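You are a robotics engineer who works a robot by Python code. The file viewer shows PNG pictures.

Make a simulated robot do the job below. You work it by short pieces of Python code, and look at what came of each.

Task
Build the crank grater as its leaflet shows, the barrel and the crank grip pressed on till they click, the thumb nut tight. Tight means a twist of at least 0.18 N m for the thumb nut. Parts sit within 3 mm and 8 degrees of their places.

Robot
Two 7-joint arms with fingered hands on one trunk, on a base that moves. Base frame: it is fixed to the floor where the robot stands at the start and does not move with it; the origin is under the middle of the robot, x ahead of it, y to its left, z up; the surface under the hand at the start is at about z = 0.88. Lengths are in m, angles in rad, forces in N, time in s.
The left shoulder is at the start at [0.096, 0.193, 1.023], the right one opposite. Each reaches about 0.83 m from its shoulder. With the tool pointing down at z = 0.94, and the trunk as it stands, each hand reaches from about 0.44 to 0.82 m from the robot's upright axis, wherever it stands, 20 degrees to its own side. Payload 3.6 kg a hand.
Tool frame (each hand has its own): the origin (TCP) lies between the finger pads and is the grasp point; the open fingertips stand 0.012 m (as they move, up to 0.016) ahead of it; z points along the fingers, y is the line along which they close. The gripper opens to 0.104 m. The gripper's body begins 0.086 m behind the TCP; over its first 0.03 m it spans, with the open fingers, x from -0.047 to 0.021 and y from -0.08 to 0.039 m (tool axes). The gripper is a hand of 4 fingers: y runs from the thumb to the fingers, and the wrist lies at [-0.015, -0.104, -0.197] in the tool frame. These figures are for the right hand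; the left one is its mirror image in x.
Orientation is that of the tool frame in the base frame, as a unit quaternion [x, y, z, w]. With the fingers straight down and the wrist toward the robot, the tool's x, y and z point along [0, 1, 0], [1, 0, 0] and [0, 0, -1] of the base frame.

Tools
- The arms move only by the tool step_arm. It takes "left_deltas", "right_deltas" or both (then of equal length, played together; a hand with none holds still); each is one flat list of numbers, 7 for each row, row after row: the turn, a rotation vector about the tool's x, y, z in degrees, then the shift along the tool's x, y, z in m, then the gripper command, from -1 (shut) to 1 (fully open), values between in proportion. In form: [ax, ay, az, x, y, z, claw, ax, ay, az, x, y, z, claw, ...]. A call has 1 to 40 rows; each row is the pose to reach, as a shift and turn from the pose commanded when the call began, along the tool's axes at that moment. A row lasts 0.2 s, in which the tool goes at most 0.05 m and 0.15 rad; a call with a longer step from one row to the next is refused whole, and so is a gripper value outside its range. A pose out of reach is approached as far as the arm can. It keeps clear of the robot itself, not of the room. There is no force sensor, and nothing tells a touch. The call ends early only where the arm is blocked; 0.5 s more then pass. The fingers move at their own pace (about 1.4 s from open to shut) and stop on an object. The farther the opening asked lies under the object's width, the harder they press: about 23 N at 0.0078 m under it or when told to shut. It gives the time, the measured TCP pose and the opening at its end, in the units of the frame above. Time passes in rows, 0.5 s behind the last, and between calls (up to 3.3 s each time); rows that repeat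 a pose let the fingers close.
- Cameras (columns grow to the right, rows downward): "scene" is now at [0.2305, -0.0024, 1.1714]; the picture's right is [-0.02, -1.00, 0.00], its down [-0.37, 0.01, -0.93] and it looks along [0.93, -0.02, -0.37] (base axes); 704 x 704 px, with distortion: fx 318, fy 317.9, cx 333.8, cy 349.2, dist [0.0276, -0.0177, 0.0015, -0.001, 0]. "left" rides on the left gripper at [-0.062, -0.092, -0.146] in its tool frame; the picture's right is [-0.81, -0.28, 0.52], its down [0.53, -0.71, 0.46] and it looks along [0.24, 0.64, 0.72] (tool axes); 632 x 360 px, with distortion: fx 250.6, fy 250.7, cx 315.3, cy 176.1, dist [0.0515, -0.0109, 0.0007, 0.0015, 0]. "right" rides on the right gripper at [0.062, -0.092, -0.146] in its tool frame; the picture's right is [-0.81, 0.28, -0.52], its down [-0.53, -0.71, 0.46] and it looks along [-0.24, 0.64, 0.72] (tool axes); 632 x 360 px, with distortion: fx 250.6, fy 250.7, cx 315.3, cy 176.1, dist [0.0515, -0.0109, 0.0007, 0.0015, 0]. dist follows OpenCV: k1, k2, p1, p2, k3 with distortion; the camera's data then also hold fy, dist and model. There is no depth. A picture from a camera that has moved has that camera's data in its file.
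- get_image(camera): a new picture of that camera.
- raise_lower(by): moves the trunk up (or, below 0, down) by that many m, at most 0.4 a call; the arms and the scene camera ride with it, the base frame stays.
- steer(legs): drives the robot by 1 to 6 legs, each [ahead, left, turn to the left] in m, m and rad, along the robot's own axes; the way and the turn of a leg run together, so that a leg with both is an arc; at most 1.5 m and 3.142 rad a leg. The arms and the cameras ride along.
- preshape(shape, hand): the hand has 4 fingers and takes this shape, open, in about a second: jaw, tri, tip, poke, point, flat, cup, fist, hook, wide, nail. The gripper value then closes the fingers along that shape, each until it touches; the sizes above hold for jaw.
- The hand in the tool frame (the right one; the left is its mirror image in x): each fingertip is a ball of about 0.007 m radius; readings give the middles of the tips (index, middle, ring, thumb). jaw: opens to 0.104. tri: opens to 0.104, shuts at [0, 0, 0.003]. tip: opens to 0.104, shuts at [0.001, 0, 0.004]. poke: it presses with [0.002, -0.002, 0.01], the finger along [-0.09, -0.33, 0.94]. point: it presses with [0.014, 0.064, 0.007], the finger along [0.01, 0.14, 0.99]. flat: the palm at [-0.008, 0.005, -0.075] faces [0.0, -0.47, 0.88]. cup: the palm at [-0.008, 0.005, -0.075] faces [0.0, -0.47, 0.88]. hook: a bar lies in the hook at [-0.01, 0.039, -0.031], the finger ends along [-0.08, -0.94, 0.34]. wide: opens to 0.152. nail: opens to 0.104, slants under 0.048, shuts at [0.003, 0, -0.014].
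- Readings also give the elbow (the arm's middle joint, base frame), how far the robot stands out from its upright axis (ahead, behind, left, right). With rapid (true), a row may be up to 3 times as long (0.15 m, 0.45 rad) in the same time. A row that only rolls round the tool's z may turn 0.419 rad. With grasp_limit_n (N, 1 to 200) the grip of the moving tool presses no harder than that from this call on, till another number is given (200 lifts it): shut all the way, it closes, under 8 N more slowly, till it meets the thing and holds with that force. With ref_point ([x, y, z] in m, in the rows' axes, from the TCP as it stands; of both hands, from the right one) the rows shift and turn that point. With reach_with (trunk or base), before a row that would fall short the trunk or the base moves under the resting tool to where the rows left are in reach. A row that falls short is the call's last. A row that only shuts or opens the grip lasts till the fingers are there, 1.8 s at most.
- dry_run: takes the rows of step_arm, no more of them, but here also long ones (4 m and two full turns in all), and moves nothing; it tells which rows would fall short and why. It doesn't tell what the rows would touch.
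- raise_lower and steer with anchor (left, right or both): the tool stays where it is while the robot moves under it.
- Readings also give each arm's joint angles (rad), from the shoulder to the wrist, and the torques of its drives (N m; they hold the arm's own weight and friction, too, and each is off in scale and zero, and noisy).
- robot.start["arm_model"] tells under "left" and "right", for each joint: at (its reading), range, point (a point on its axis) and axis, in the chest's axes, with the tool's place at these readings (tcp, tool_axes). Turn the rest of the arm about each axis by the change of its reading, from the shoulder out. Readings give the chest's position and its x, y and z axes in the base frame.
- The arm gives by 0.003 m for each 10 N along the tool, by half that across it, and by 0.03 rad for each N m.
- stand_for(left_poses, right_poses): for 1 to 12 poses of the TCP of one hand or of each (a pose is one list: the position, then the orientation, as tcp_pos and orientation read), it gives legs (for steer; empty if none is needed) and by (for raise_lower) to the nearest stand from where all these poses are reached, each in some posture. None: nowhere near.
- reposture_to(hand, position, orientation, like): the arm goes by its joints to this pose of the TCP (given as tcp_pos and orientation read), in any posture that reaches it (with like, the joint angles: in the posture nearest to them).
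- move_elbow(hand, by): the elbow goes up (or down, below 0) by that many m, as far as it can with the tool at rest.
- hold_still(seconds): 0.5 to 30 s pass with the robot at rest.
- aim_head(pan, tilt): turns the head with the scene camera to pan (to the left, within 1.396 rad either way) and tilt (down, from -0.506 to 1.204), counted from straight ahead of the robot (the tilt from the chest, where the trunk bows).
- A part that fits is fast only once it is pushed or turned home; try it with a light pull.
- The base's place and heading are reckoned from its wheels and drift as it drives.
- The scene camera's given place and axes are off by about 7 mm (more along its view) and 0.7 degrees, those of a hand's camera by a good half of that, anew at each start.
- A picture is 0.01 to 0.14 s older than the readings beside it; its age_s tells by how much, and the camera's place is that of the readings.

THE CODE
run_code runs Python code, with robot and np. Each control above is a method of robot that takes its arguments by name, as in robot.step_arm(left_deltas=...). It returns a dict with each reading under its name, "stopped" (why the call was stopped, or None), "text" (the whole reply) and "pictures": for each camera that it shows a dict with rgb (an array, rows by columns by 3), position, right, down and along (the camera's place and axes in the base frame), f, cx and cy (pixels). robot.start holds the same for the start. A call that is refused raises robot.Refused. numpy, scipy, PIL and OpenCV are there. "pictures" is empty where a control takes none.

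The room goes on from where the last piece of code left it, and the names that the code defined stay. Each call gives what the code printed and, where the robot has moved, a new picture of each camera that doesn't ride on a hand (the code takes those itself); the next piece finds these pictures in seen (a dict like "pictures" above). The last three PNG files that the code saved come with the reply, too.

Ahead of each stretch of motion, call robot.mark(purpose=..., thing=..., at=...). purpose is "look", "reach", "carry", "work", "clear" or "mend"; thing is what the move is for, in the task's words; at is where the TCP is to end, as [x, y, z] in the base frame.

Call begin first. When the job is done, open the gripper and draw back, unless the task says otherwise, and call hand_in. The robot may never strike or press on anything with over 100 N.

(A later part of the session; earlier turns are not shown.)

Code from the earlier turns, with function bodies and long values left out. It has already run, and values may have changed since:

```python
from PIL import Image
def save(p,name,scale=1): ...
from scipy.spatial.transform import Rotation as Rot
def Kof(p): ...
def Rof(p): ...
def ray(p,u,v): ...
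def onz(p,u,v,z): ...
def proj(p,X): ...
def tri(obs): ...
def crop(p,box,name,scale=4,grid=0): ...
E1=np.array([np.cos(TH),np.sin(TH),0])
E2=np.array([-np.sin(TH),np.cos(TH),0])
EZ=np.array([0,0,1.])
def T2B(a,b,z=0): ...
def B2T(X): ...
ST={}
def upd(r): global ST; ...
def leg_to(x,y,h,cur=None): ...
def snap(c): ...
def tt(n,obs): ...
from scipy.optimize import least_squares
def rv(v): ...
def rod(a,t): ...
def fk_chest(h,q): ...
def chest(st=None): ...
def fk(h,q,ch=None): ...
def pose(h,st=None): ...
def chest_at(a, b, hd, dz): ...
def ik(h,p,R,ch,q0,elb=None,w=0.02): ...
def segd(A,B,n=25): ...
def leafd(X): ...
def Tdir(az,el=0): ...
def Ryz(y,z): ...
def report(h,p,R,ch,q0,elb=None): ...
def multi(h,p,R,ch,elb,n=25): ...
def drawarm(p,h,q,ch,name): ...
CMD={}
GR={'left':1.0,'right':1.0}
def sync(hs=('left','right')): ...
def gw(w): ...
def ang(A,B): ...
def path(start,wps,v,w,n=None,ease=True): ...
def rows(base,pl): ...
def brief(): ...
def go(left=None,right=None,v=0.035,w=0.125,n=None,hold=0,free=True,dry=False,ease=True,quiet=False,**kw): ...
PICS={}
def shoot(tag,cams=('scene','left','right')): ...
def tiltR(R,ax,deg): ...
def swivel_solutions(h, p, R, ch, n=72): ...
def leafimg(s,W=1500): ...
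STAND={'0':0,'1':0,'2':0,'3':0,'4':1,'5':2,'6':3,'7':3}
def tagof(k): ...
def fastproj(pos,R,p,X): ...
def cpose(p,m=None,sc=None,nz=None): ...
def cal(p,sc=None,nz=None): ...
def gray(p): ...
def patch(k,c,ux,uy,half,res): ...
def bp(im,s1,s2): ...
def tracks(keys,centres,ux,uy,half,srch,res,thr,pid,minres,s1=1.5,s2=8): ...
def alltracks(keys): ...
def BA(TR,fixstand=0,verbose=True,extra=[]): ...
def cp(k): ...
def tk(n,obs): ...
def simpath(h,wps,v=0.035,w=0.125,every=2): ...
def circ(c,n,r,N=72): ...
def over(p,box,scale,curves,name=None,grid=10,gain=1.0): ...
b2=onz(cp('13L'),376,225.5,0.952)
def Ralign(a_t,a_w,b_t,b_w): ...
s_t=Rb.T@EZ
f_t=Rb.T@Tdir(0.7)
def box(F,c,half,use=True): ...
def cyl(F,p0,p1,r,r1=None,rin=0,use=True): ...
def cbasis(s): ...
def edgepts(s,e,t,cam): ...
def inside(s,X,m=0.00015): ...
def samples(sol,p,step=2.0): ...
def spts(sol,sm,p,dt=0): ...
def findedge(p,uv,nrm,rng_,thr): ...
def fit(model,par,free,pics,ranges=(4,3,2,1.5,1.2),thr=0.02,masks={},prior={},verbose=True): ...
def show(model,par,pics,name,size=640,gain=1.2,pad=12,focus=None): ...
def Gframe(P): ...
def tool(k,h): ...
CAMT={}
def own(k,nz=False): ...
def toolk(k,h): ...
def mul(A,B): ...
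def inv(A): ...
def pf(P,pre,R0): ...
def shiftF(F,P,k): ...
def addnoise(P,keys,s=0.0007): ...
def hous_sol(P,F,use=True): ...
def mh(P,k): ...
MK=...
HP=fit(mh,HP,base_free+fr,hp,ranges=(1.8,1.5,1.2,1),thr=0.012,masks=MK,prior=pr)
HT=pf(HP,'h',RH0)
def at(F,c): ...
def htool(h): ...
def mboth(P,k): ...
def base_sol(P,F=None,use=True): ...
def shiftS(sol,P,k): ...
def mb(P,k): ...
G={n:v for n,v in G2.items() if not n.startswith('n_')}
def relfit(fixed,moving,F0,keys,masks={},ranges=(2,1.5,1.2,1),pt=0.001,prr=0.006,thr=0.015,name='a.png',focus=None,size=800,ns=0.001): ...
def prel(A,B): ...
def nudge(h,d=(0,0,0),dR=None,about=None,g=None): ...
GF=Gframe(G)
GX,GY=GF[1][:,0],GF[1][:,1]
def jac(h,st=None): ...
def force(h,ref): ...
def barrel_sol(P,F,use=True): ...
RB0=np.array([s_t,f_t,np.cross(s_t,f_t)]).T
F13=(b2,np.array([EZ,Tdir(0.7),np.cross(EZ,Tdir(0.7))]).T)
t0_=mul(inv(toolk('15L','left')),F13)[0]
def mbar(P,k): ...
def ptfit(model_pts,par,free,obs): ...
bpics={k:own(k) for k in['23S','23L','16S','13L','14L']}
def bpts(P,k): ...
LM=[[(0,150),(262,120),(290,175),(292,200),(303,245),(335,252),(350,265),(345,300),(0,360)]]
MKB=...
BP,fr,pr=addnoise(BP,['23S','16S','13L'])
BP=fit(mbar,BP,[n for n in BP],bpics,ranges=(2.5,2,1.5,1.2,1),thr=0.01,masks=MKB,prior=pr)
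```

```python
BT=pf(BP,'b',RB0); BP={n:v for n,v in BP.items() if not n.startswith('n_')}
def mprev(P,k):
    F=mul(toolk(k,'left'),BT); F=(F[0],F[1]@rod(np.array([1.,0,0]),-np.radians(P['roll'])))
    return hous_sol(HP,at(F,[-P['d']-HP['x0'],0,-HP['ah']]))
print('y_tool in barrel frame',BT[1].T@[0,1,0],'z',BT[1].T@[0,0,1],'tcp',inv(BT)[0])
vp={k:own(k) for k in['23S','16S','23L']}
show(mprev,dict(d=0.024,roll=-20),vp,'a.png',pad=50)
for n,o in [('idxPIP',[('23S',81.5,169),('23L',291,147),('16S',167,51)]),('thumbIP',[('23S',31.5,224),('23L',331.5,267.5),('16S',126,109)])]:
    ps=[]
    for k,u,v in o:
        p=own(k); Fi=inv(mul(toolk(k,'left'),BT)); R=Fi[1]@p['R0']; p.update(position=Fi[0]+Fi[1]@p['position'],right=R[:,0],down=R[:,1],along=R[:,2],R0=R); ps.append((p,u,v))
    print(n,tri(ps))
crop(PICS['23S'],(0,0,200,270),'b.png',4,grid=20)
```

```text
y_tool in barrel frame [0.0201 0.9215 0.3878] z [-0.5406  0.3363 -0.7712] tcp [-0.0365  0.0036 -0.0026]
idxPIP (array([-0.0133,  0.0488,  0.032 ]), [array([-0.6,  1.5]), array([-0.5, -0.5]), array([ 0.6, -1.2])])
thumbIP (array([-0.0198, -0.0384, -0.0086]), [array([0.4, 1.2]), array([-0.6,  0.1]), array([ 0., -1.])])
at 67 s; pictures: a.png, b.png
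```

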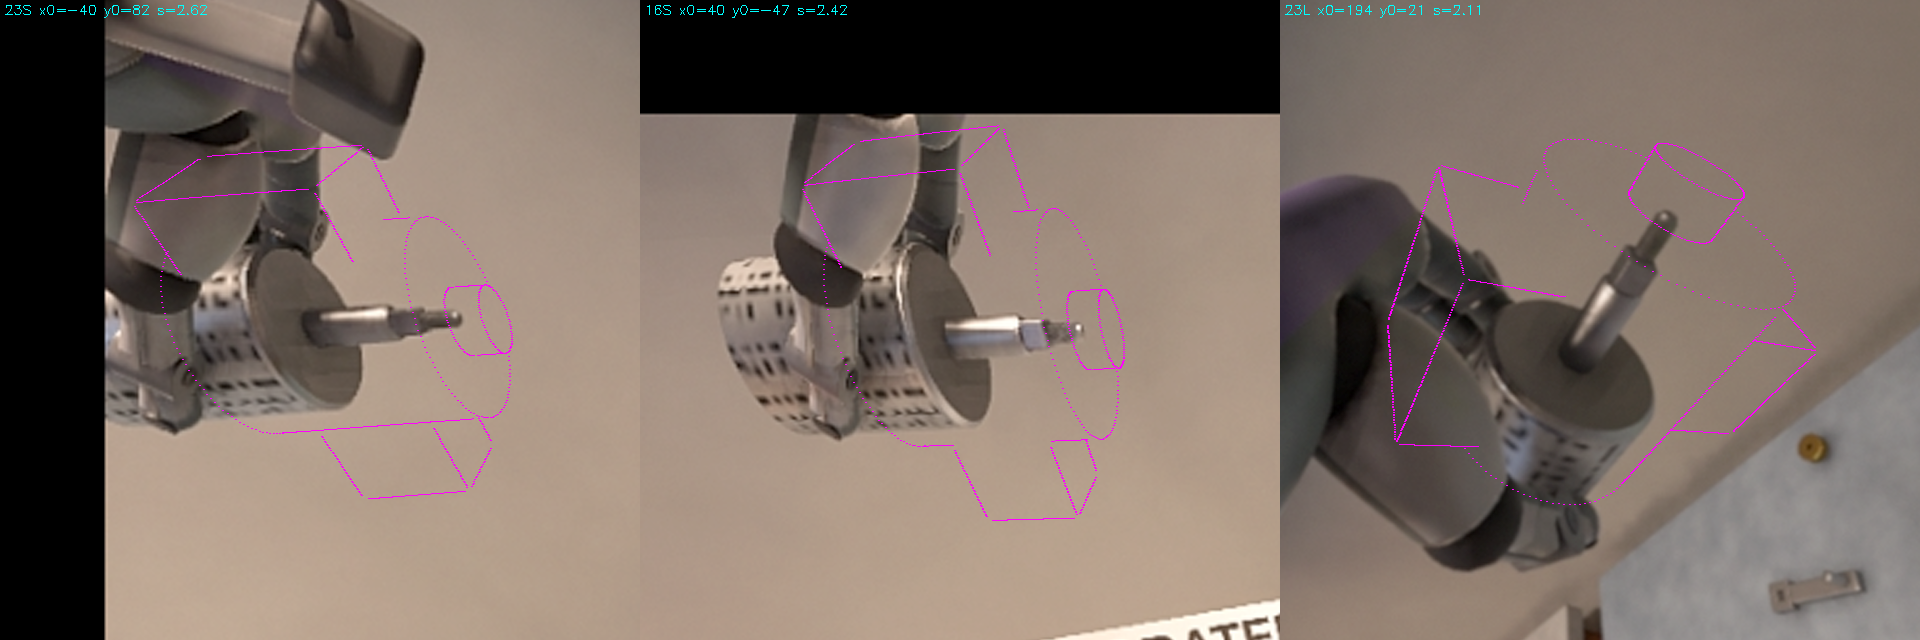

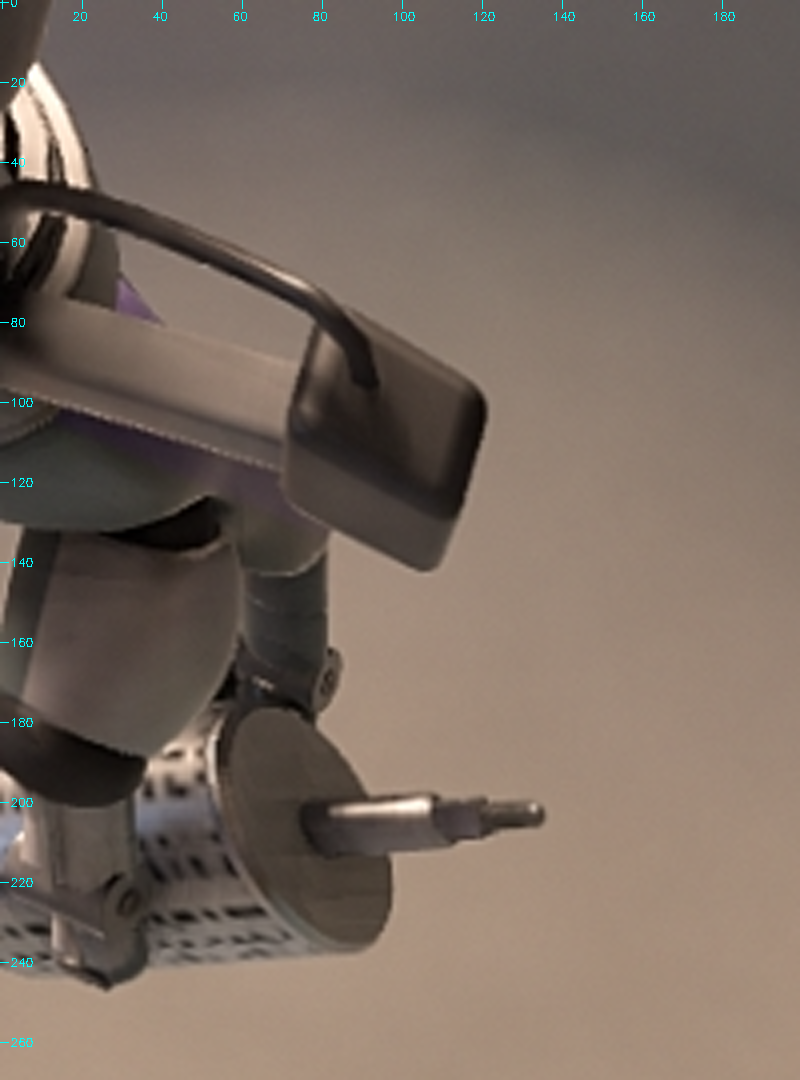

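```python
def barF(c,roll,az=0):
    R=rod(EZ,np.radians(az))@GF[1]@rod(np.array([1.,0,0]),np.radians(roll)); return (np.array(c,float),R)
Flay=barF(T2B(0.385,0.42,0.8804+0.026),-18)
play,Rlay=mul(Flay,inv(BT)); print(B2T(play),'y',B2T(Rlay[:,1]+T2B(0,0)),'cam',B2T(play+Rlay@CAMT['left']))
Rre=Ryz(E1,-EZ*np.cos(np.radians(12))+GX*np.sin(np.radians(12))); pre=Flay[0]-GX*(0.070-0.021)-Rre[:,2]*0.003
AX=at(GF,[0,0,0.0785+HP['ah']]); print('axis',B2T(AX[0]))
Rin=rod(GX,np.radians(18))@Rre; pin0=AX[0]+GX*(HP['x0']-0.049-0.015-0.049); pin1=AX[0]+GX*(HP['x0']+0.033-0.049)
wps=[(play+[0,0,0.12],Rlay,-1),(play,Rlay,-1),(pre,Rre,-1),(pre+[0,0,0.05],Rre,-1),(pin0,Rin,-1),(pin1,Rin,-1),(pin1-0.04*GX,tiltR(Rin,'y',-30),-1)]
print(B2T(tiltR(Rin,'y',-30)[:,2]+T2B(0,0)))
simpath('left',wps,every=2)
```

```text
[0.3874 0.4565 0.9028] y [ 0.9963 -0.0167  0.084 ] cam [0.2861 0.3259 0.9843]
axis [0.3555 0.2319 1.0164]
[ 0.2303 -0.6683 -0.7073]
0 [0.356 0.526 1.231] [ 2.48  0.78 -1.37  1.97  0.91 -1.89  0.8 ] 0.000 0.000 elb [0.106 0.695 1.265] wr [0.2   0.442 1.368] leaf 0.206 0.168
2 [0.366 0.505 1.167] [ 2.38  0.73 -1.44  1.99  0.87 -1.88  0.89] 0.000 0.000 elb [0.125 0.682 1.243] wr [0.22  0.418 1.313] leaf 0.173 0.167
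4 [0.375 0.483 1.102] [ 2.28  0.66 -1.51  1.96  0.82 -1.86  0.95] 0.000 0.000 elb [0.145 0.664 1.219] wr [0.241 0.394 1.257] leaf 0.142 0.192
6 [0.385 0.462 1.038] [ 2.18  0.57 -1.58  1.88  0.77 -1.82  1.  ] 0.000 0.000 elb [0.162 0.641 1.191] wr [0.262 0.37  1.2  ] leaf 0.116 0.228
8 [0.387 0.457 0.97 ] [ 2.07  0.55 -1.65  1.86  0.68 -1.76  1.07] 0.000 0.000 elb [0.167 0.635 1.159] wr [0.267 0.364 1.134] leaf 0.097 0.249
10 [0.387 0.457 0.903] [ 1.95  0.54 -1.73  1.81  0.57 -1.69  1.15] 0.000 0.000 elb [0.166 0.631 1.125] wr [0.267 0.365 1.068] leaf 0.082 0.263
12 [0.387 0.461 0.905] [ 1.93  0.68 -1.63  1.88  0.66 -1.5   1.18] 0.000 0.000 elb [0.144 0.671 1.124] wr [0.271 0.413 1.09 ] leaf 0.081 0.229
14 [0.386 0.465 0.907] [ 1.89  0.82 -1.54  1.9   0.77 -1.29  1.18] 0.000 0.000 elb [0.116 0.706 1.121] wr [0.275 0.464 1.101] leaf 0.075 0.180
16 [0.385 0.469 0.909] [ 1.84  0.95 -1.47  1.89  0.92 -1.05  1.15] 0.000 0.000 elb [0.088 0.733 1.117] wr [0.279 0.516 1.1  ] leaf 0.059 0.129
18 [0.383 0.464 0.963] [ 1.92  0.97 -1.42  1.93  1.03 -1.11  1.13] 0.000 0.000 elb [0.085 0.738 1.136] wr [0.275 0.52  1.151] leaf 0.075 0.123
20 [0.364 0.408 0.998] [ 1.92  0.91 -1.4   2.14  0.75 -1.22  1.39] 0.000 0.000 elb [0.1   0.725 1.135] wr [0.222 0.464 1.161] leaf 0.111 0.187
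22 [0.355 0.346 1.016] [ 1.93  0.73 -1.41  2.19  0.59 -1.38  1.53] 0.000 0.000 elb [0.137 0.683 1.132] wr [0.197 0.401 1.165] leaf 0.108 0.253
24 [0.355 0.284 1.016] [ 1.94  0.53 -1.42  2.1   0.55 -1.46  1.6 ] 0.000 0.000 elb [0.167 0.629 1.128] wr [0.198 0.344 1.163] leaf 0.086 0.309
26 [0.355 0.303 1.016] [ 1.82  0.73 -1.35  2.17  0.53 -1.15  1.65] 0.000 0.000 elb [0.131 0.684 1.106] wr [0.204 0.406 1.144] leaf 0.098 0.244
28 [0.355 0.319 1.016] [ 1.71  0.88 -1.3   2.17  0.51 -0.84  1.69] 0.000 0.000 elb [0.095 0.72  1.091] wr [0.212 0.456 1.12 ] leaf 0.099 0.191
29 [0.355 0.323 1.016] [ 1.68  0.91 -1.29  2.16  0.51 -0.77  1.7 ] 0.000 0.000 elb [0.088 0.725 1.089] wr [0.214 0.466 1.114] leaf 0.097 0.181
at 67 s; pictures: none, as the robot has not moved
```

```python
def simpath(h,wps,v=0.035,w=0.125,every=2,dz=0):
    pl=path((*pose(h),GR[h]),wps,v,w); q=np.array(ST[h+'_joint angles'])
    if dz: q=ik(h,*pose(h),chest(),q,np.array(ST[h+'_elbow'])+[0,0,dz],w=0.5)[0]
    for i,(p,R,g) in enumerate(pl):
        q,e,er,pts=ik(h,p,R,chest(),q)
        if i%every==0 or i==len(pl)-1: print(i,np.round(B2T(p),3),np.round(q,2),'%.3f %.3f'%(e,er),'elb',np.round(B2T(pts[3]),3),'wr',np.round(B2T(pts[5]),3),'leaf %.3f %.3f'%(leafd(segd(pts[3],pts[5])).min(),leafd(segd(pts[5],p)).min()))
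simpath('left',wps,every=3,dz=0.09)
print()
Flay2=barF(T2B(0.235,0.19,0.8804+0.026),-18)
play2,_=mul(Flay2,inv(BT)); pre2=Flay2[0]-GX*(0.070-0.021)-Rre[:,2]*0.003
simpath('left',[(play2+[0,0,0.12],Rlay,-1),(play2,Rlay,-1),(pre2,Rre,-1),(pre2+[0,0,0.09],Rre,-1),(pin0,Rin,-1)],every=3)
tk('grip',[('17S',285.5,513),('17R',14,215),('0S',368.5,375)])
```

```text
0 [0.356 0.526 1.231] [ 2.84  0.77 -1.81  1.97  1.1  -1.66  0.95] 0.000 0.000 elb [0.066 0.695 1.327] wr [0.2   0.442 1.368] leaf 0.258 0.168
3 [0.37  0.494 1.135] [ 2.67  0.66 -1.89  1.98  1.05 -1.64  1.09] 0.000 0.000 elb [0.108 0.667 1.304] wr [0.231 0.406 1.285] leaf 0.209 0.178
6 [0.385 0.462 1.038] [ 2.49  0.52 -1.96  1.88  0.99 -1.6   1.19] 0.000 0.000 elb [0.15  0.628 1.268] wr [0.262 0.37  1.2  ] leaf 0.165 0.228
9 [0.387 0.457 0.935] [ 2.3   0.46 -2.06  1.84  0.83 -1.53  1.33] 0.000 0.000 elb [0.172 0.612 1.215] wr [0.267 0.364 1.1  ] leaf 0.124 0.257
12 [0.387 0.461 0.905] [ 2.24  0.62 -2.03  1.88  0.8  -1.32  1.38] 0.000 0.000 elb [0.154 0.656 1.196] wr [0.271 0.413 1.09 ] leaf 0.103 0.229
15 [0.385 0.467 0.908] [ 2.21  0.85 -1.94  1.9   0.91 -0.99  1.34] 0.000 0.000 elb [0.112 0.714 1.183] wr [0.277 0.49  1.102] leaf 0.079 0.154
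18 [0.383 0.464 0.963] [ 2.28  0.95 -1.88  1.93  1.1  -0.91  1.25] 0.000 0.000 elb [0.087 0.735 1.197] wr [0.275 0.52  1.151] leaf 0.083 0.123
21 [0.355 0.38  1.016] [ 2.27  0.84 -1.79  2.22  0.65 -1.16  1.7 ] 0.000 0.000 elb [0.113 0.71  1.202] wr [0.197 0.436 1.165] leaf 0.139 0.220
24 [0.355 0.284 1.016] [ 2.24  0.53 -1.75  2.1   0.65 -1.3   1.84] 0.000 0.000 elb [0.167 0.628 1.205] wr [0.198 0.344 1.163] leaf 0.125 0.309
27 [0.355 0.312 1.016] [ 2.08  0.84 -1.69  2.18  0.46 -0.87  1.93] 0.000 0.000 elb [0.117 0.709 1.161] wr [0.208 0.436 1.131] leaf 0.116 0.214
29 [0.355 0.323 1.016] [ 2.    0.93 -1.66  2.16  0.39 -0.68  1.98] 0.000 0.000 elb [0.097 0.729 1.145] wr [0.214 0.466 1.114] leaf 0.107 0.181

0 [0.348 0.518 1.238] [ 2.5   0.76 -1.36  1.98  0.93 -1.92  0.82] 0.000 0.000 elb [0.107 0.691 1.271] wr [0.191 0.434 1.374] leaf 0.210 0.174
3 [0.318 0.439 1.18 ] [ 2.52  0.56 -1.5   2.06  1.03 -2.01  1.12] 0.000 0.000 elb [0.137 0.638 1.285] wr [0.17  0.353 1.325] leaf 0.198 0.212
6 [0.288 0.36  1.122] [ 2.54  0.3  -1.64  2.03  1.17 -2.01  1.4 ] 0.000 0.000 elb [0.16  0.56  1.298] wr [0.15  0.272 1.274] leaf 0.209 0.284
9 [0.258 0.281 1.063] [ 2.47  0.01 -1.7   1.89  1.24 -2.01  1.57] 0.000 0.000 elb [0.174 0.471 1.28 ] wr [0.131 0.191 1.223] leaf 0.241 0.363
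12 [0.237 0.227 0.992] [ 2.34 -0.2  -1.79  1.74  1.22 -1.98  1.66] 0.000 0.000 elb [0.175 0.406 1.235] wr [0.117 0.134 1.156] leaf 0.272 0.419
15 [0.237 0.227 0.903] [ 2.18 -0.22 -1.94  1.73  1.09 -1.87  1.78] 0.000 0.000 elb [0.182 0.402 1.185] wr [0.118 0.143 1.073] leaf 0.261 0.425
18 [0.236 0.233 0.906] [ 2.16  0.05 -1.86  2.    0.96 -1.69  1.95] 0.000 0.000 elb [0.197 0.484 1.183] wr [0.123 0.217 1.099] leaf 0.181 0.415
21 [0.235 0.24  0.909] [ 2.09  0.33 -1.81  2.2   0.76 -1.45  2.07] 0.000 0.000 elb [0.19  0.571 1.16 ] wr [0.13  0.294 1.099] leaf 0.109 0.364
24 [0.242 0.248 1.   ] [ 2.25  0.39 -1.64  2.23  1.01 -1.49  1.97] 0.000 0.000 elb [0.18  0.588 1.214] wr [0.134 0.304 1.188] leaf 0.130 0.366
27 [0.308 0.326 1.01 ] [ 2.26  0.67 -1.72  2.26  0.8  -1.34  1.8 ] 0.000 0.000 elb [0.145 0.668 1.207] wr [0.17  0.381 1.176] leaf 0.140 0.281
30 [0.355 0.38  1.016] [ 2.24  0.84 -1.76  2.22  0.65 -1.18  1.68] 0.000 0.000 elb [0.113 0.71  1.196] wr [0.197 0.435 1.165] leaf 0.137 0.221
grip T [0.2376 0.3307 0.9211] [[0.1, 0.4], [0.1, -0.4], [0.1, -0.1]]
at 67 s; pictures: none, as the robot has not moved
```

```python
Rbr=Ryz(GY,-EZ-GX); pbr=AX[0]+GX*0.02; pw=pbr-Rbr[:,2]*0.12
robot.mark(purpose='clear',thing='housing',at=pw.tolist())
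go(right=[nudge('right',[0,0,-0.001],g=gw(0.075))],free=False,quiet=True,hold=2)
p_,R_=CMD['right']
go(right=[(p_+[0,0,0.035],R_,gw(0.09)),(pw+[0,0,0.02],Rot.from_matrix([R_,Rbr]).mean([.25,.75]).as_matrix(),1),(pw,Rbr,1)],free=False)
shoot('24'); STAND['24']=5
robot.mark(purpose='carry',thing='barrel',at=play2.tolist())
go(left=[(play2+[0,0.0,0.13]+0.03*E2,Rlay,-1),(play2+[0,0,0.02],Rlay,-1)])
shoot('25'); STAND['25']=5
save(PICS['25L'],'left.png',2);save(PICS['25R'],'right.png',2);save(PICS['24S'],'a.png')
```

```text
left T [0.3526 0.5322 1.2489] cmd-meas mm [0.1 0.3 0.6] 0.14deg w 0.0412 q [2.508, 0.789, -1.353, 1.957, 0.918, -1.888, 0.777] elb [0.099 0.698 1.272] leaf 0.217
right T [0.356  0.1279 1.1028] cmd-meas mm [-0.2 -0.8 -1.5] 0.41deg w 0.102 q [1.737, 1.169, -0.941, 1.878, -1.494, 0.946, -2.229] elb [ 0.019 -0.166  1.134] leaf 0.673
left T [0.2359 0.2269 0.9234] cmd-meas mm [ 1.6 -0.4 -0.6] 0.20deg w 0.0405 q [2.121, -0.209, -1.852, 1.709, 1.028, -2.0, 1.684] elb [0.182 0.403 1.171] leaf 0.257
right T [0.3564 0.1282 1.1026] cmd-meas mm [-0.5 -1.2 -1.3] 0.30deg w 0.102 q [1.74, 1.168, -0.939, 1.878, -1.496, 0.949, -2.227] elb [ 0.019 -0.166  1.134] leaf 0.673
at 74 s; pictures: scene, left.png, right.png, a.png
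```

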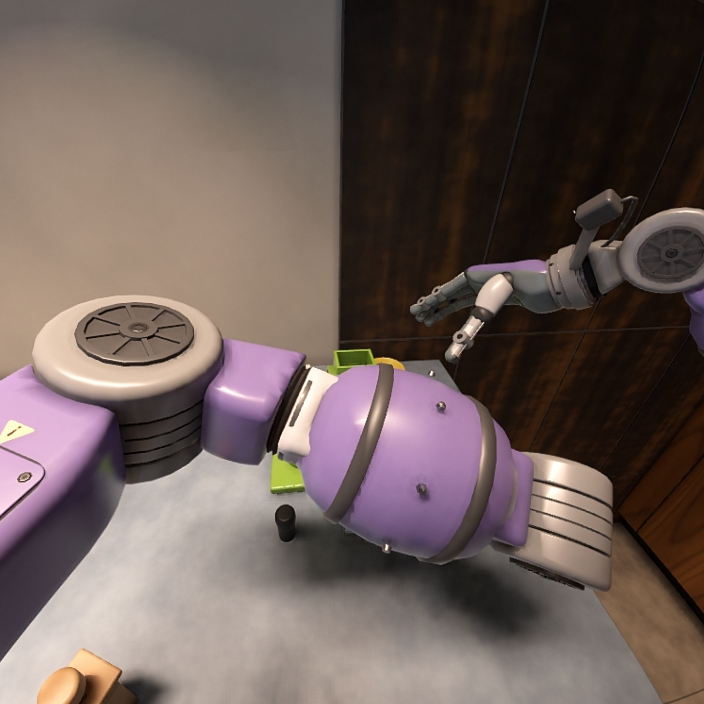

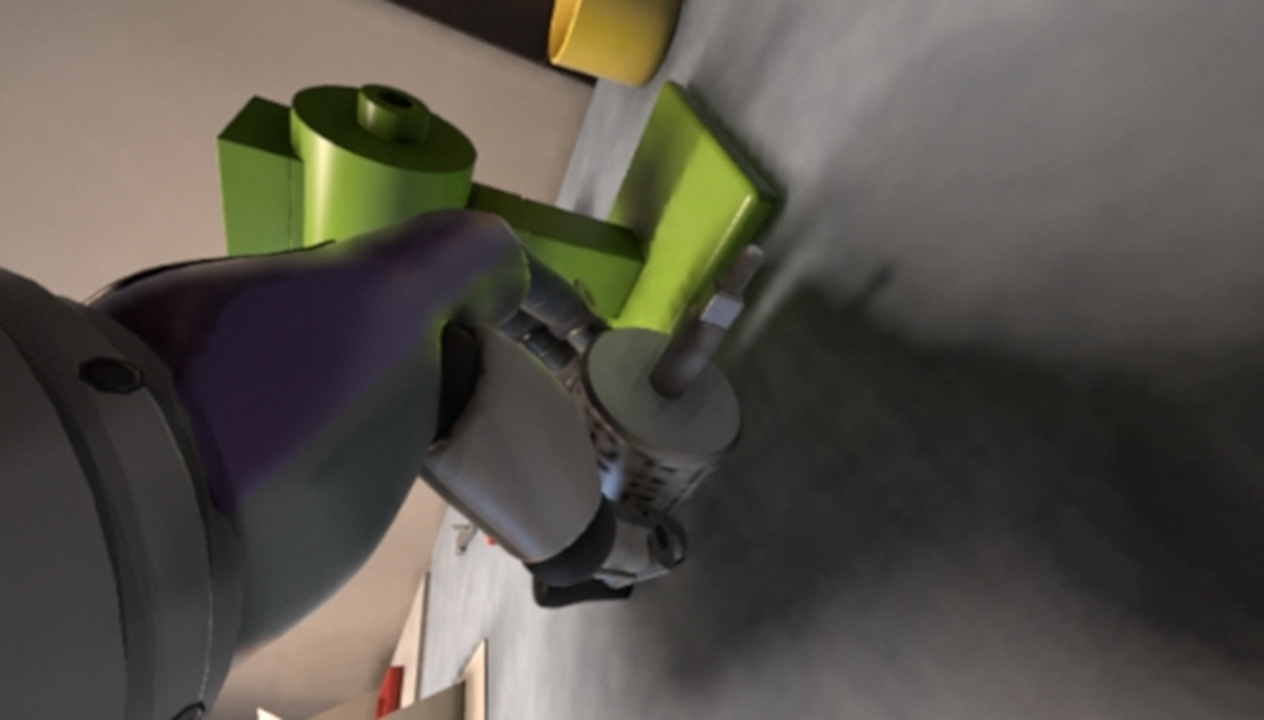

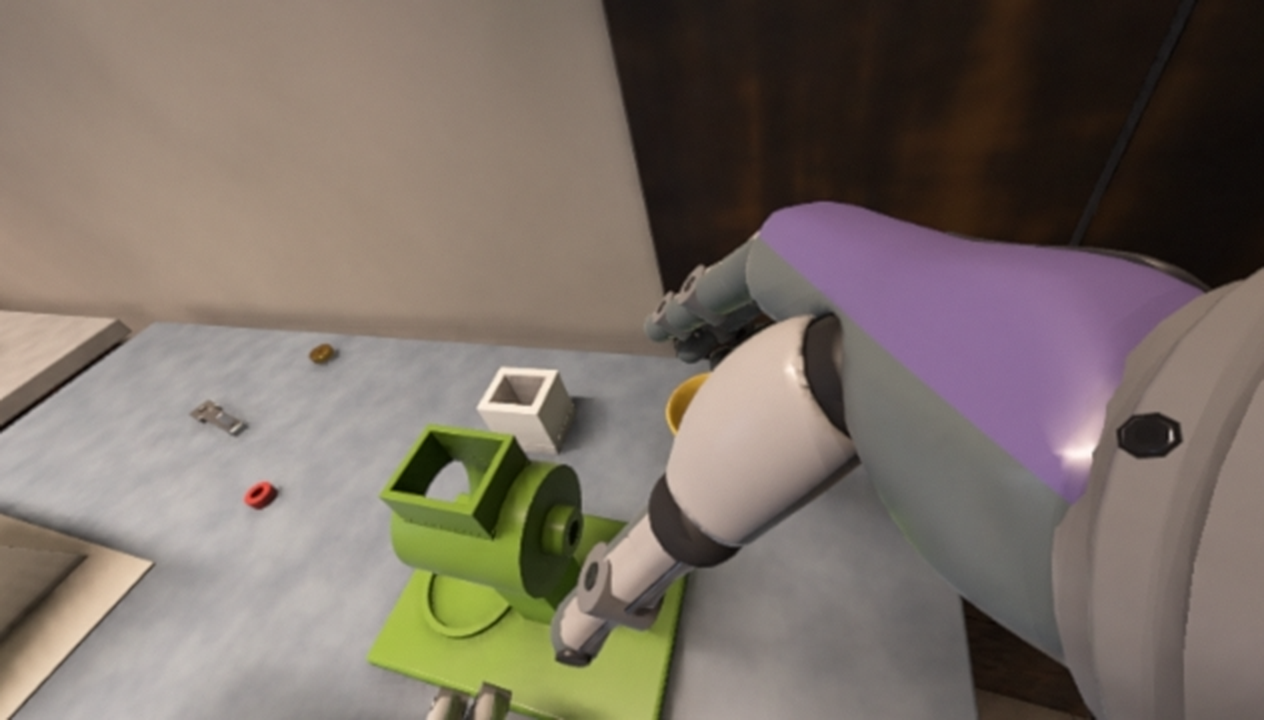

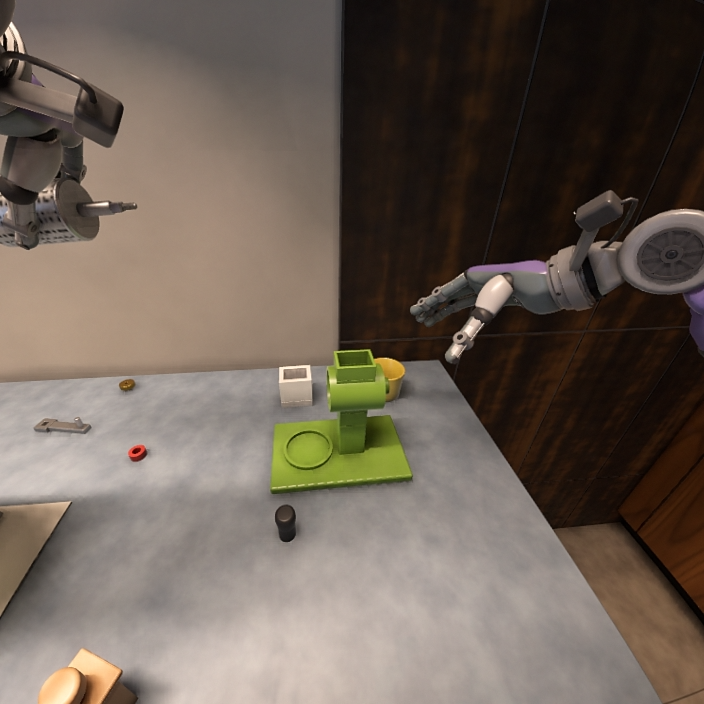

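```python
BP=fit(mbar,BP,['bx','by','bz','r_bx','r_by','r_bz'],{'25L':own('25L')},ranges=(2,1.5,1),thr=0.01,masks={'25L':LM},prior=dict(bx=.0007,by=.0007,bz=.0007,r_bx=.03,r_by=.02,r_bz=.02))
BT=pf(BP,'b',RB0)
Flay2=barF(T2B(0.225,0.19,0.8804+0.026),-18); play2,Rlay=mul(Flay2,inv(BT))
ref=ST
go(left=[(play2+[0,0,0.005],Rlay,-1,0.01),(play2-[0,0,0.0005],Rlay,-1,0.003)],hold=1)
force('left',ref)
shoot('26'); STAND['26']=5
BP=fit(mbar,BP,['bx','by','bz','r_bx','r_by','r_bz'],{'26L':own('26L')},ranges=(2,1.5,1),thr=0.01,masks={'26L':LM},prior=dict(bx=.0007,by=.0007,bz=.0007,r_bx=.03,r_by=.02,r_bz=.02))
Fb=mul(toolk('26S','left'),pf(BP,'b',RB0)); prel(Flay2,Fb)
save(PICS['26L'],'left.png',2)
```

```text
bx=-28.06(0.08)  by=-2.47(0.17)  bz=-24.02(0.23)  r_bx=-3.47(1.37)  r_by=-3.30(0.15)  r_bz=-1.65(0.23)
    25L 240 / 347 med 0.30
left T [0.2289 0.2259 0.9025] cmd-meas mm [-1.4  0.7 -0.8] 0.33deg w 0.0404 q [2.072, -0.236, -1.885, 1.684, 1.012, -2.012, 1.726] elb [0.179 0.396 1.156] leaf 0.263
right T [0.3563 0.1284 1.1026] cmd-meas mm [-0.5 -1.3 -1.3] 0.30deg w 0.102 q [1.74, 1.168, -0.939, 1.878, -1.496, 0.949, -2.227] elb [ 0.019 -0.166  1.134] leaf 0.673
left dtau [-1.03 -1.51 -0.63  0.12  0.36  0.39 -0.09] push N (a,b,z) [-2.1 -0.6 -1.3]
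bx=-28.45(0.07)  by=-2.28(0.16)  bz=-24.34(0.21)  r_bx=-2.92(1.22)  r_by=-3.38(0.14)  r_bz=-1.46(0.21)
    26L 243 / 347 med 0.24
rel mm [0.62 0.3  1.15] deg [ 0.71 -0.2  -0.08]
at 75 s; pictures: scene, left.png
```

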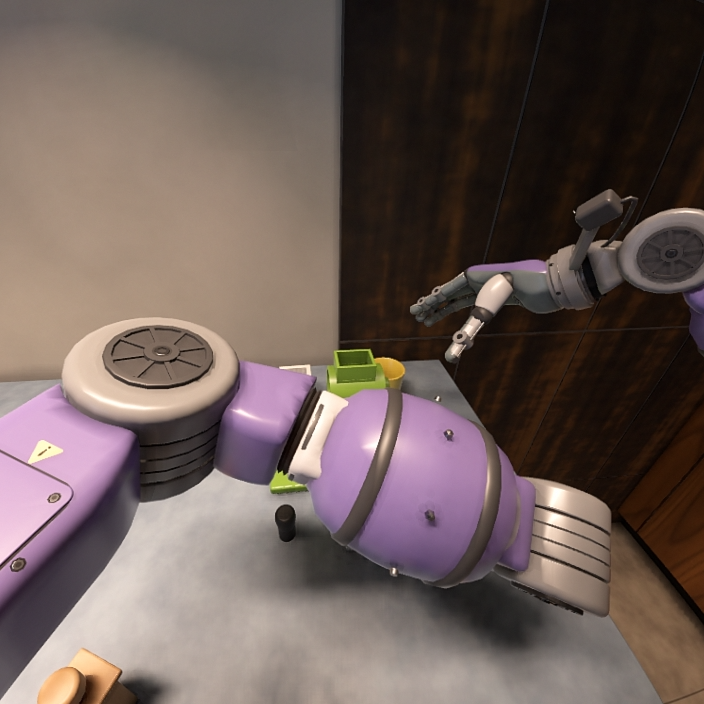

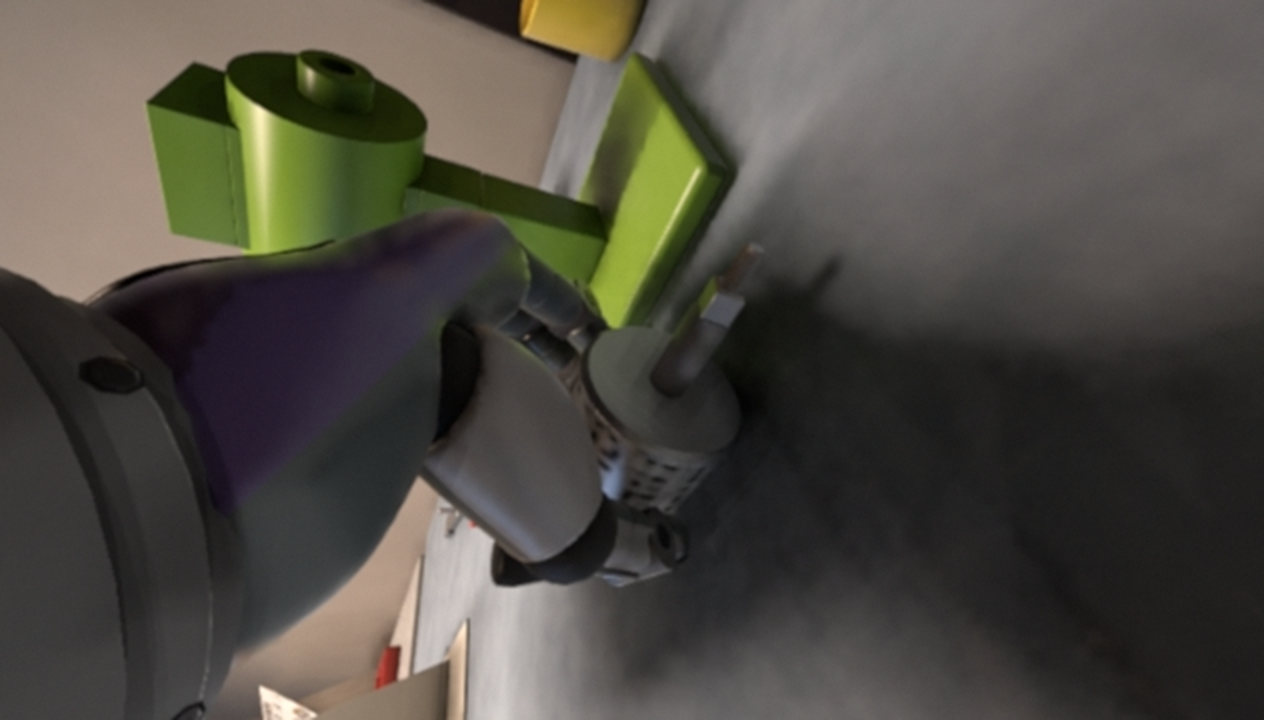

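```python
go(left=[nudge('left',[0,0,-0.0012])],free=False,quiet=True)
robot.mark(purpose='reach',thing='barrel',at=pre2.tolist())
r=upd(robot.preshape(shape='tri',hand='left')); GR['left']=1.0
print(ST['left_fingertips'])
shoot('27'); STAND['27']=5
def mbw(P,k): return barrel_sol(BP,barF(T2B(P['a'],P['b'],P['z']),np.degrees(P['r_roll']),np.degrees(P['r_az'])))
t_=B2T(Fb[0]); BW=dict(a=t_[0],b=t_[1],z=0.9064,r_roll=np.radians(-18),r_az=0)
BW=fit(mbw,BW,list(BW),{'27L':own('27L')},ranges=(4,3,2,1.5,1),thr=0.01,masks={'27L':LM},prior=dict(z=0.0007,b=0.002,r_roll=0.2))
show(mbw,BW,{'27L':own('27L')},'a.png',size=900,gain=1.8,pad=40)
```

```text
[[-0.0078, 0.0558, 0.0043], [0.0092, 0.0565, 0.0047], [0.0258, -0.0066, -0.0528], [-0.0007, -0.0579, 0.0021]]
a=225.74(0.35)  b=189.87(0.33)  z=907.62(0.27)  r_roll=2.50(2.96)  r_az=-1.41(0.27)
    27L 167 / 345 med 0.60
at 78 s; pictures: scene, a.png
```

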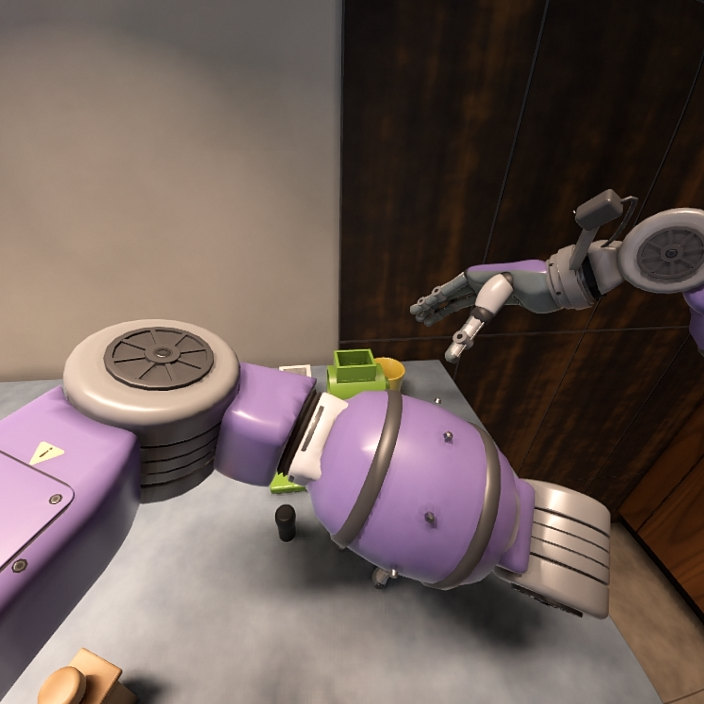

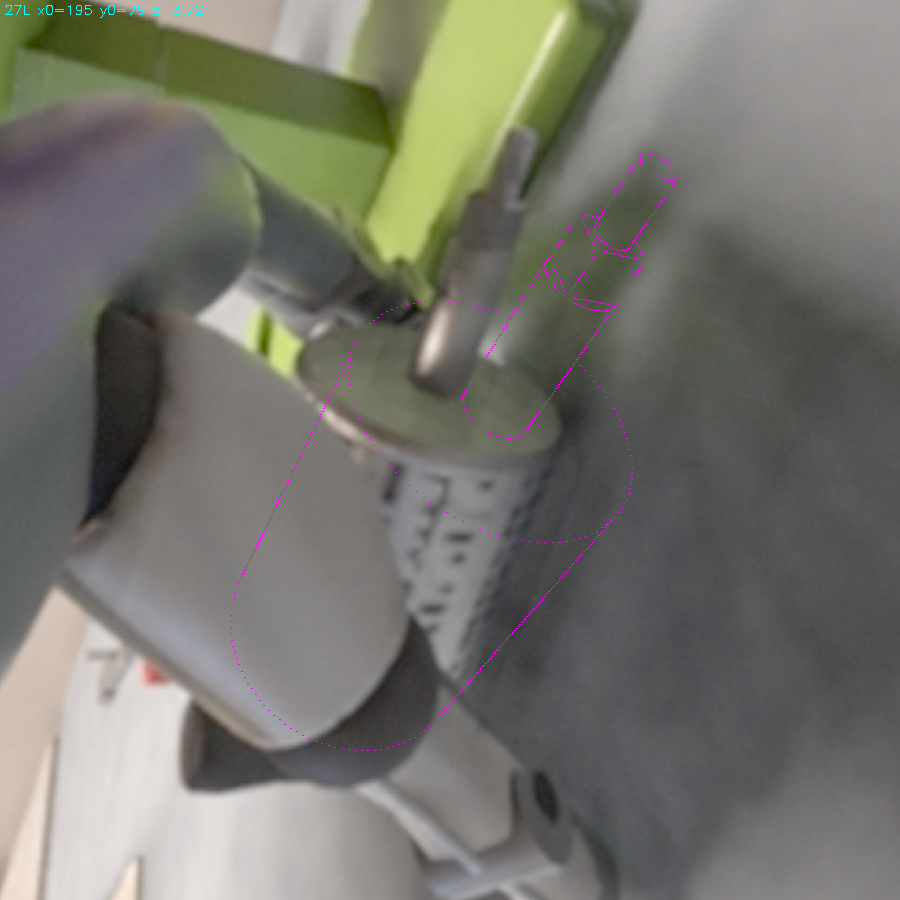

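```python
shoot('28'); STAND['28']=5
print(np.abs(PICS['28L']['rgb'].astype(float)-PICS['27L']['rgb']).mean())
im=crop(PICS['28L'],(255,100,375,280),'/tmp/x.png',6,grid=10); Image.fromarray((255*(im/255.)**(1/1.6)).astype(np.uint8)).save('a.png')
save(PICS['28R'],'right.png',2)
```

```text
2.250017580872011
at 80 s; pictures: x.png, a.png, right.png
```

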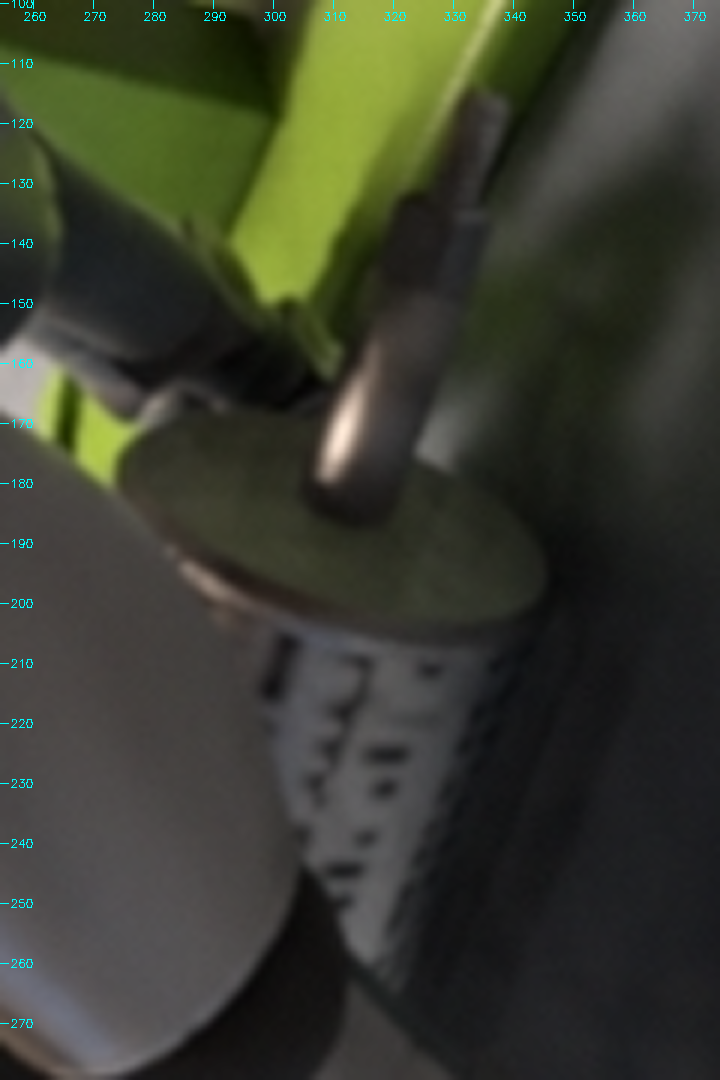

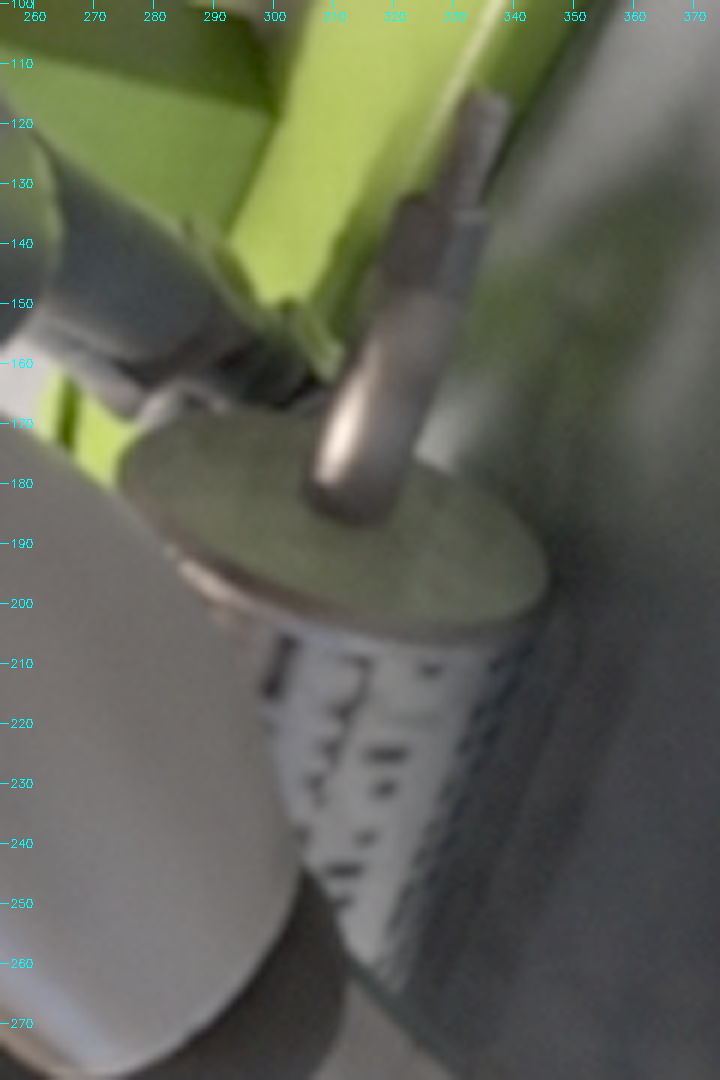

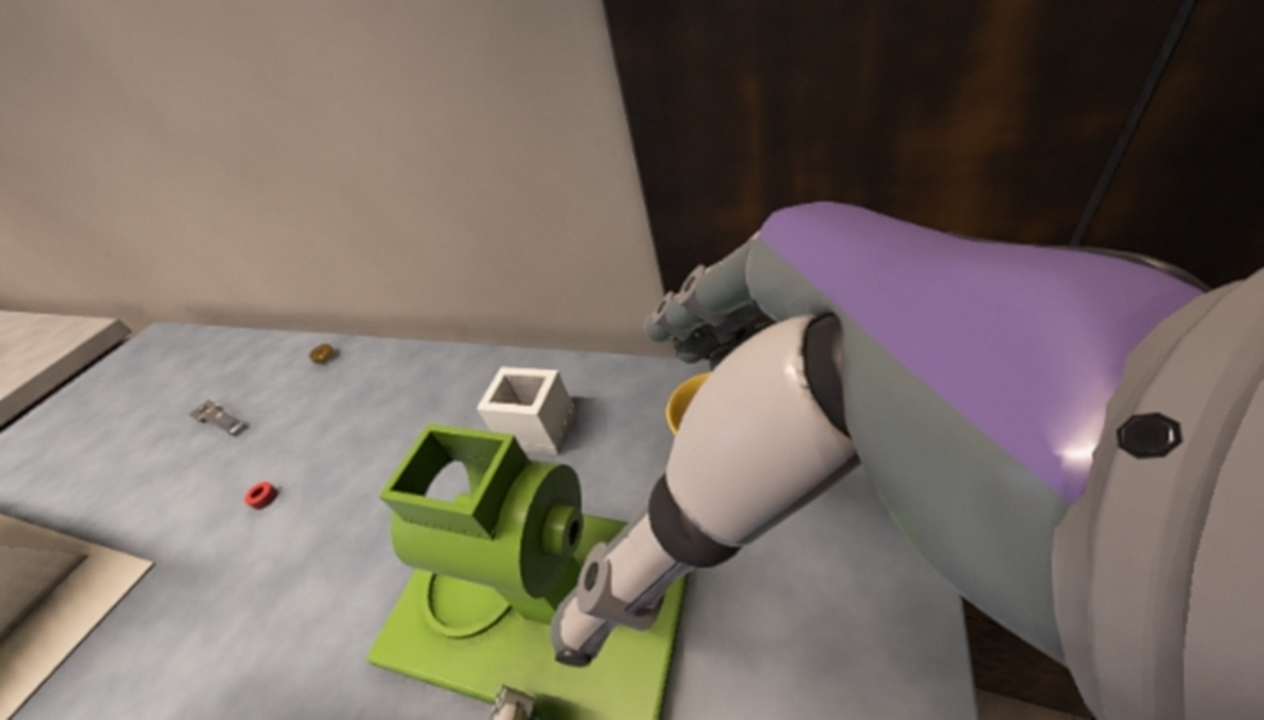

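```python
p=own('28L'); A_=onz(p,312.5,182,0.9064); B_=onz(p,335.5,115.5,0.9064); print(B2T(A_),B2T(B_),np.linalg.norm(A_-B_))
d_=B_-A_; BW=dict(a=B2T(A_)[0],b=B2T(A_)[1],z=0.9064,r_roll=np.radians(-18),r_az=np.arctan2(d_@GY,d_@GX))
LM2=[[(0,150),(262,165),(280,190),(297,210),(305,245),(330,280),(345,300),(0,360)]]
best=[]
for r0 in(-40,-18,5,27):
    B_=dict(BW,r_roll=np.radians(r0)); best.append(fit(mbw,B_,list(BW),{'28L':own('28L'),'27L':own('27L')},ranges=(2,1.5,1),thr=0.008,masks={'28L':LM2,'27L':LM2},prior=dict(z=0.0007,r_roll=0.3)))
BW=best[1]
show(mbw,BW,{'28L':own('28L')},'a.png',size=900,gain=1.8,pad=10)
```

```text
[0.2496 0.2071 0.9064] [0.2656 0.1613 0.9064] 0.048564119276903364
a=247.69(0.23)  b=206.81(0.21)  z=907.07(0.16)  r_roll=-46.06(3.34)  r_az=18.42(0.15)
    28L 207 / 303 med 0.41    27L 212 / 298 med 0.39
a=247.88(0.24)  b=207.08(0.23)  z=906.93(0.17)  r_roll=-3.77(3.22)  r_az=18.54(0.15)
    28L 208 / 305 med 0.41    27L 213 / 299 med 0.41
a=247.90(0.23)  b=207.07(0.22)  z=906.90(0.16)  r_roll=6.35(3.46)  r_az=18.47(0.15)
    28L 201 / 301 med 0.41    27L 211 / 298 med 0.37
a=247.69(0.22)  b=206.84(0.21)  z=907.09(0.16)  r_roll=29.80(1.89)  r_az=18.53(0.15)
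    28L 207 / 303 med 0.39    27L 214 / 299 med 0.43
at 80 s; pictures: a.png
```

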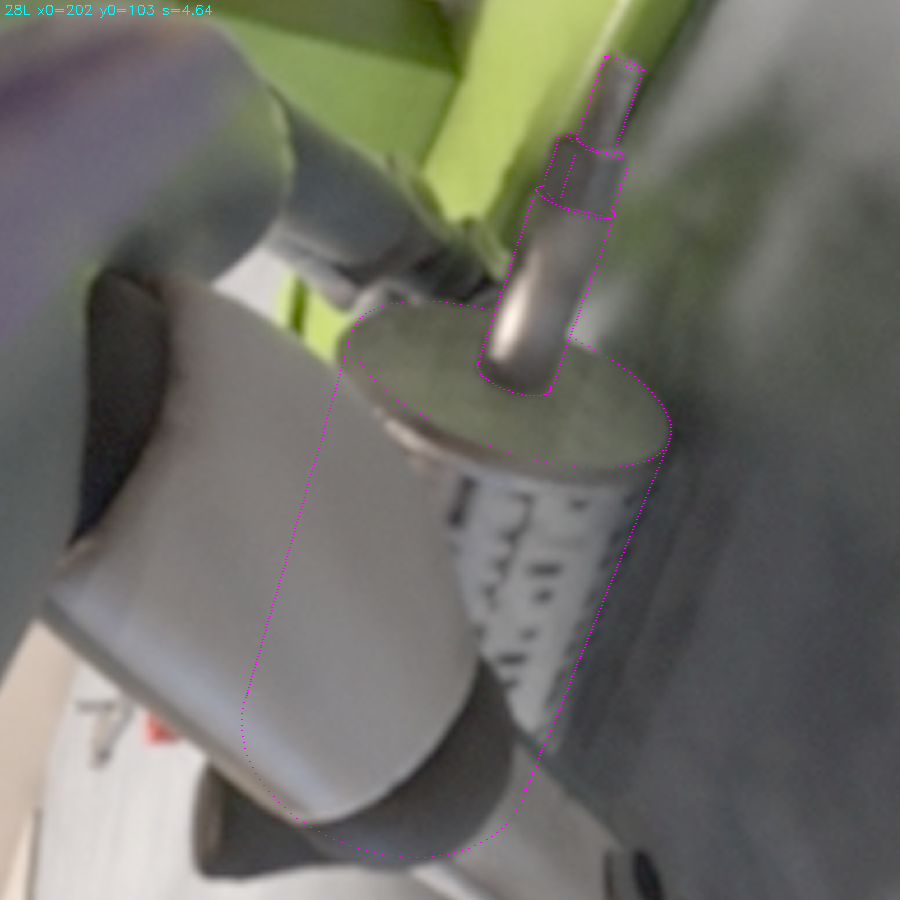

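```python
Fb=barF(T2B(BW['a'],BW['b'],0.9066),0,np.degrees(BW['r_az'])); bx_,by_=Fb[1][:,0],Fb[1][:,1]
Rre=Ryz(by_,-EZ*np.cos(np.radians(12))+bx_*np.sin(np.radians(12))); pre=Fb[0]-bx_*(0.070-0.0185)-Rre[:,2]*0.003
robot.mark(purpose='reach',thing='barrel',at=pre.tolist())
p_,R_=pose('left')
wps=[((p_+pre)/2+[0,0,0.008],Rot.from_matrix([R_,Rre]).mean().as_matrix(),1),(pre,Rre,gw(0.08))]
go(left=wps,dry=True)
go(left=wps,w=0.11)
print(ST['left_fingertips'])
shoot('29'); STAND['29']=5
BW=fit(mbw,BW,list(BW),{'29L':own('29L')},ranges=(3,2,1.5,1),thr=0.008,masks={'29L':LM2},prior=dict(z=0.0007,r_roll=0.3))
show(mbw,BW,{'29L':own('29L')},'a.png',size=900,gain=1.5,pad=30)
```

```text
9 every row is in reach
left fingertips at the last pose, as now bent (base frame): [[0.789, -0.142, 0.907], [0.783, -0.127, 0.904], [0.712, -0.137, 0.958], [0.686, -0.194, 0.908]]
left T [0.2305 0.2568 0.9091] cmd-meas mm [ 0.6 -0.3  0.4] 0.26deg w 0.0776 q [2.063, 0.26, -1.791, 2.19, 0.833, -1.695, 2.368] elb [0.192 0.549 1.154] leaf 0.121
right T [0.3564 0.1282 1.1024] cmd-meas mm [-0.5 -1.2 -1.1] 0.30deg w 0.102 q [1.742, 1.168, -0.939, 1.878, -1.496, 0.951, -2.227] elb [ 0.019 -0.165  1.132] leaf 0.672
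[[-0.0087, 0.0462, 0.0043], [0.009, 0.0435, 0.0036], [0.0253, -0.0071, -0.0556], [-0.0004, -0.0437, 0.005]]
a=248.16(0.25)  b=209.04(0.12)  z=907.35(0.44)  r_roll=5.34(2.52)  r_az=19.73(0.12)
    29L 158 / 253 med 0.34
at 83 s; pictures: scene, a.png
```

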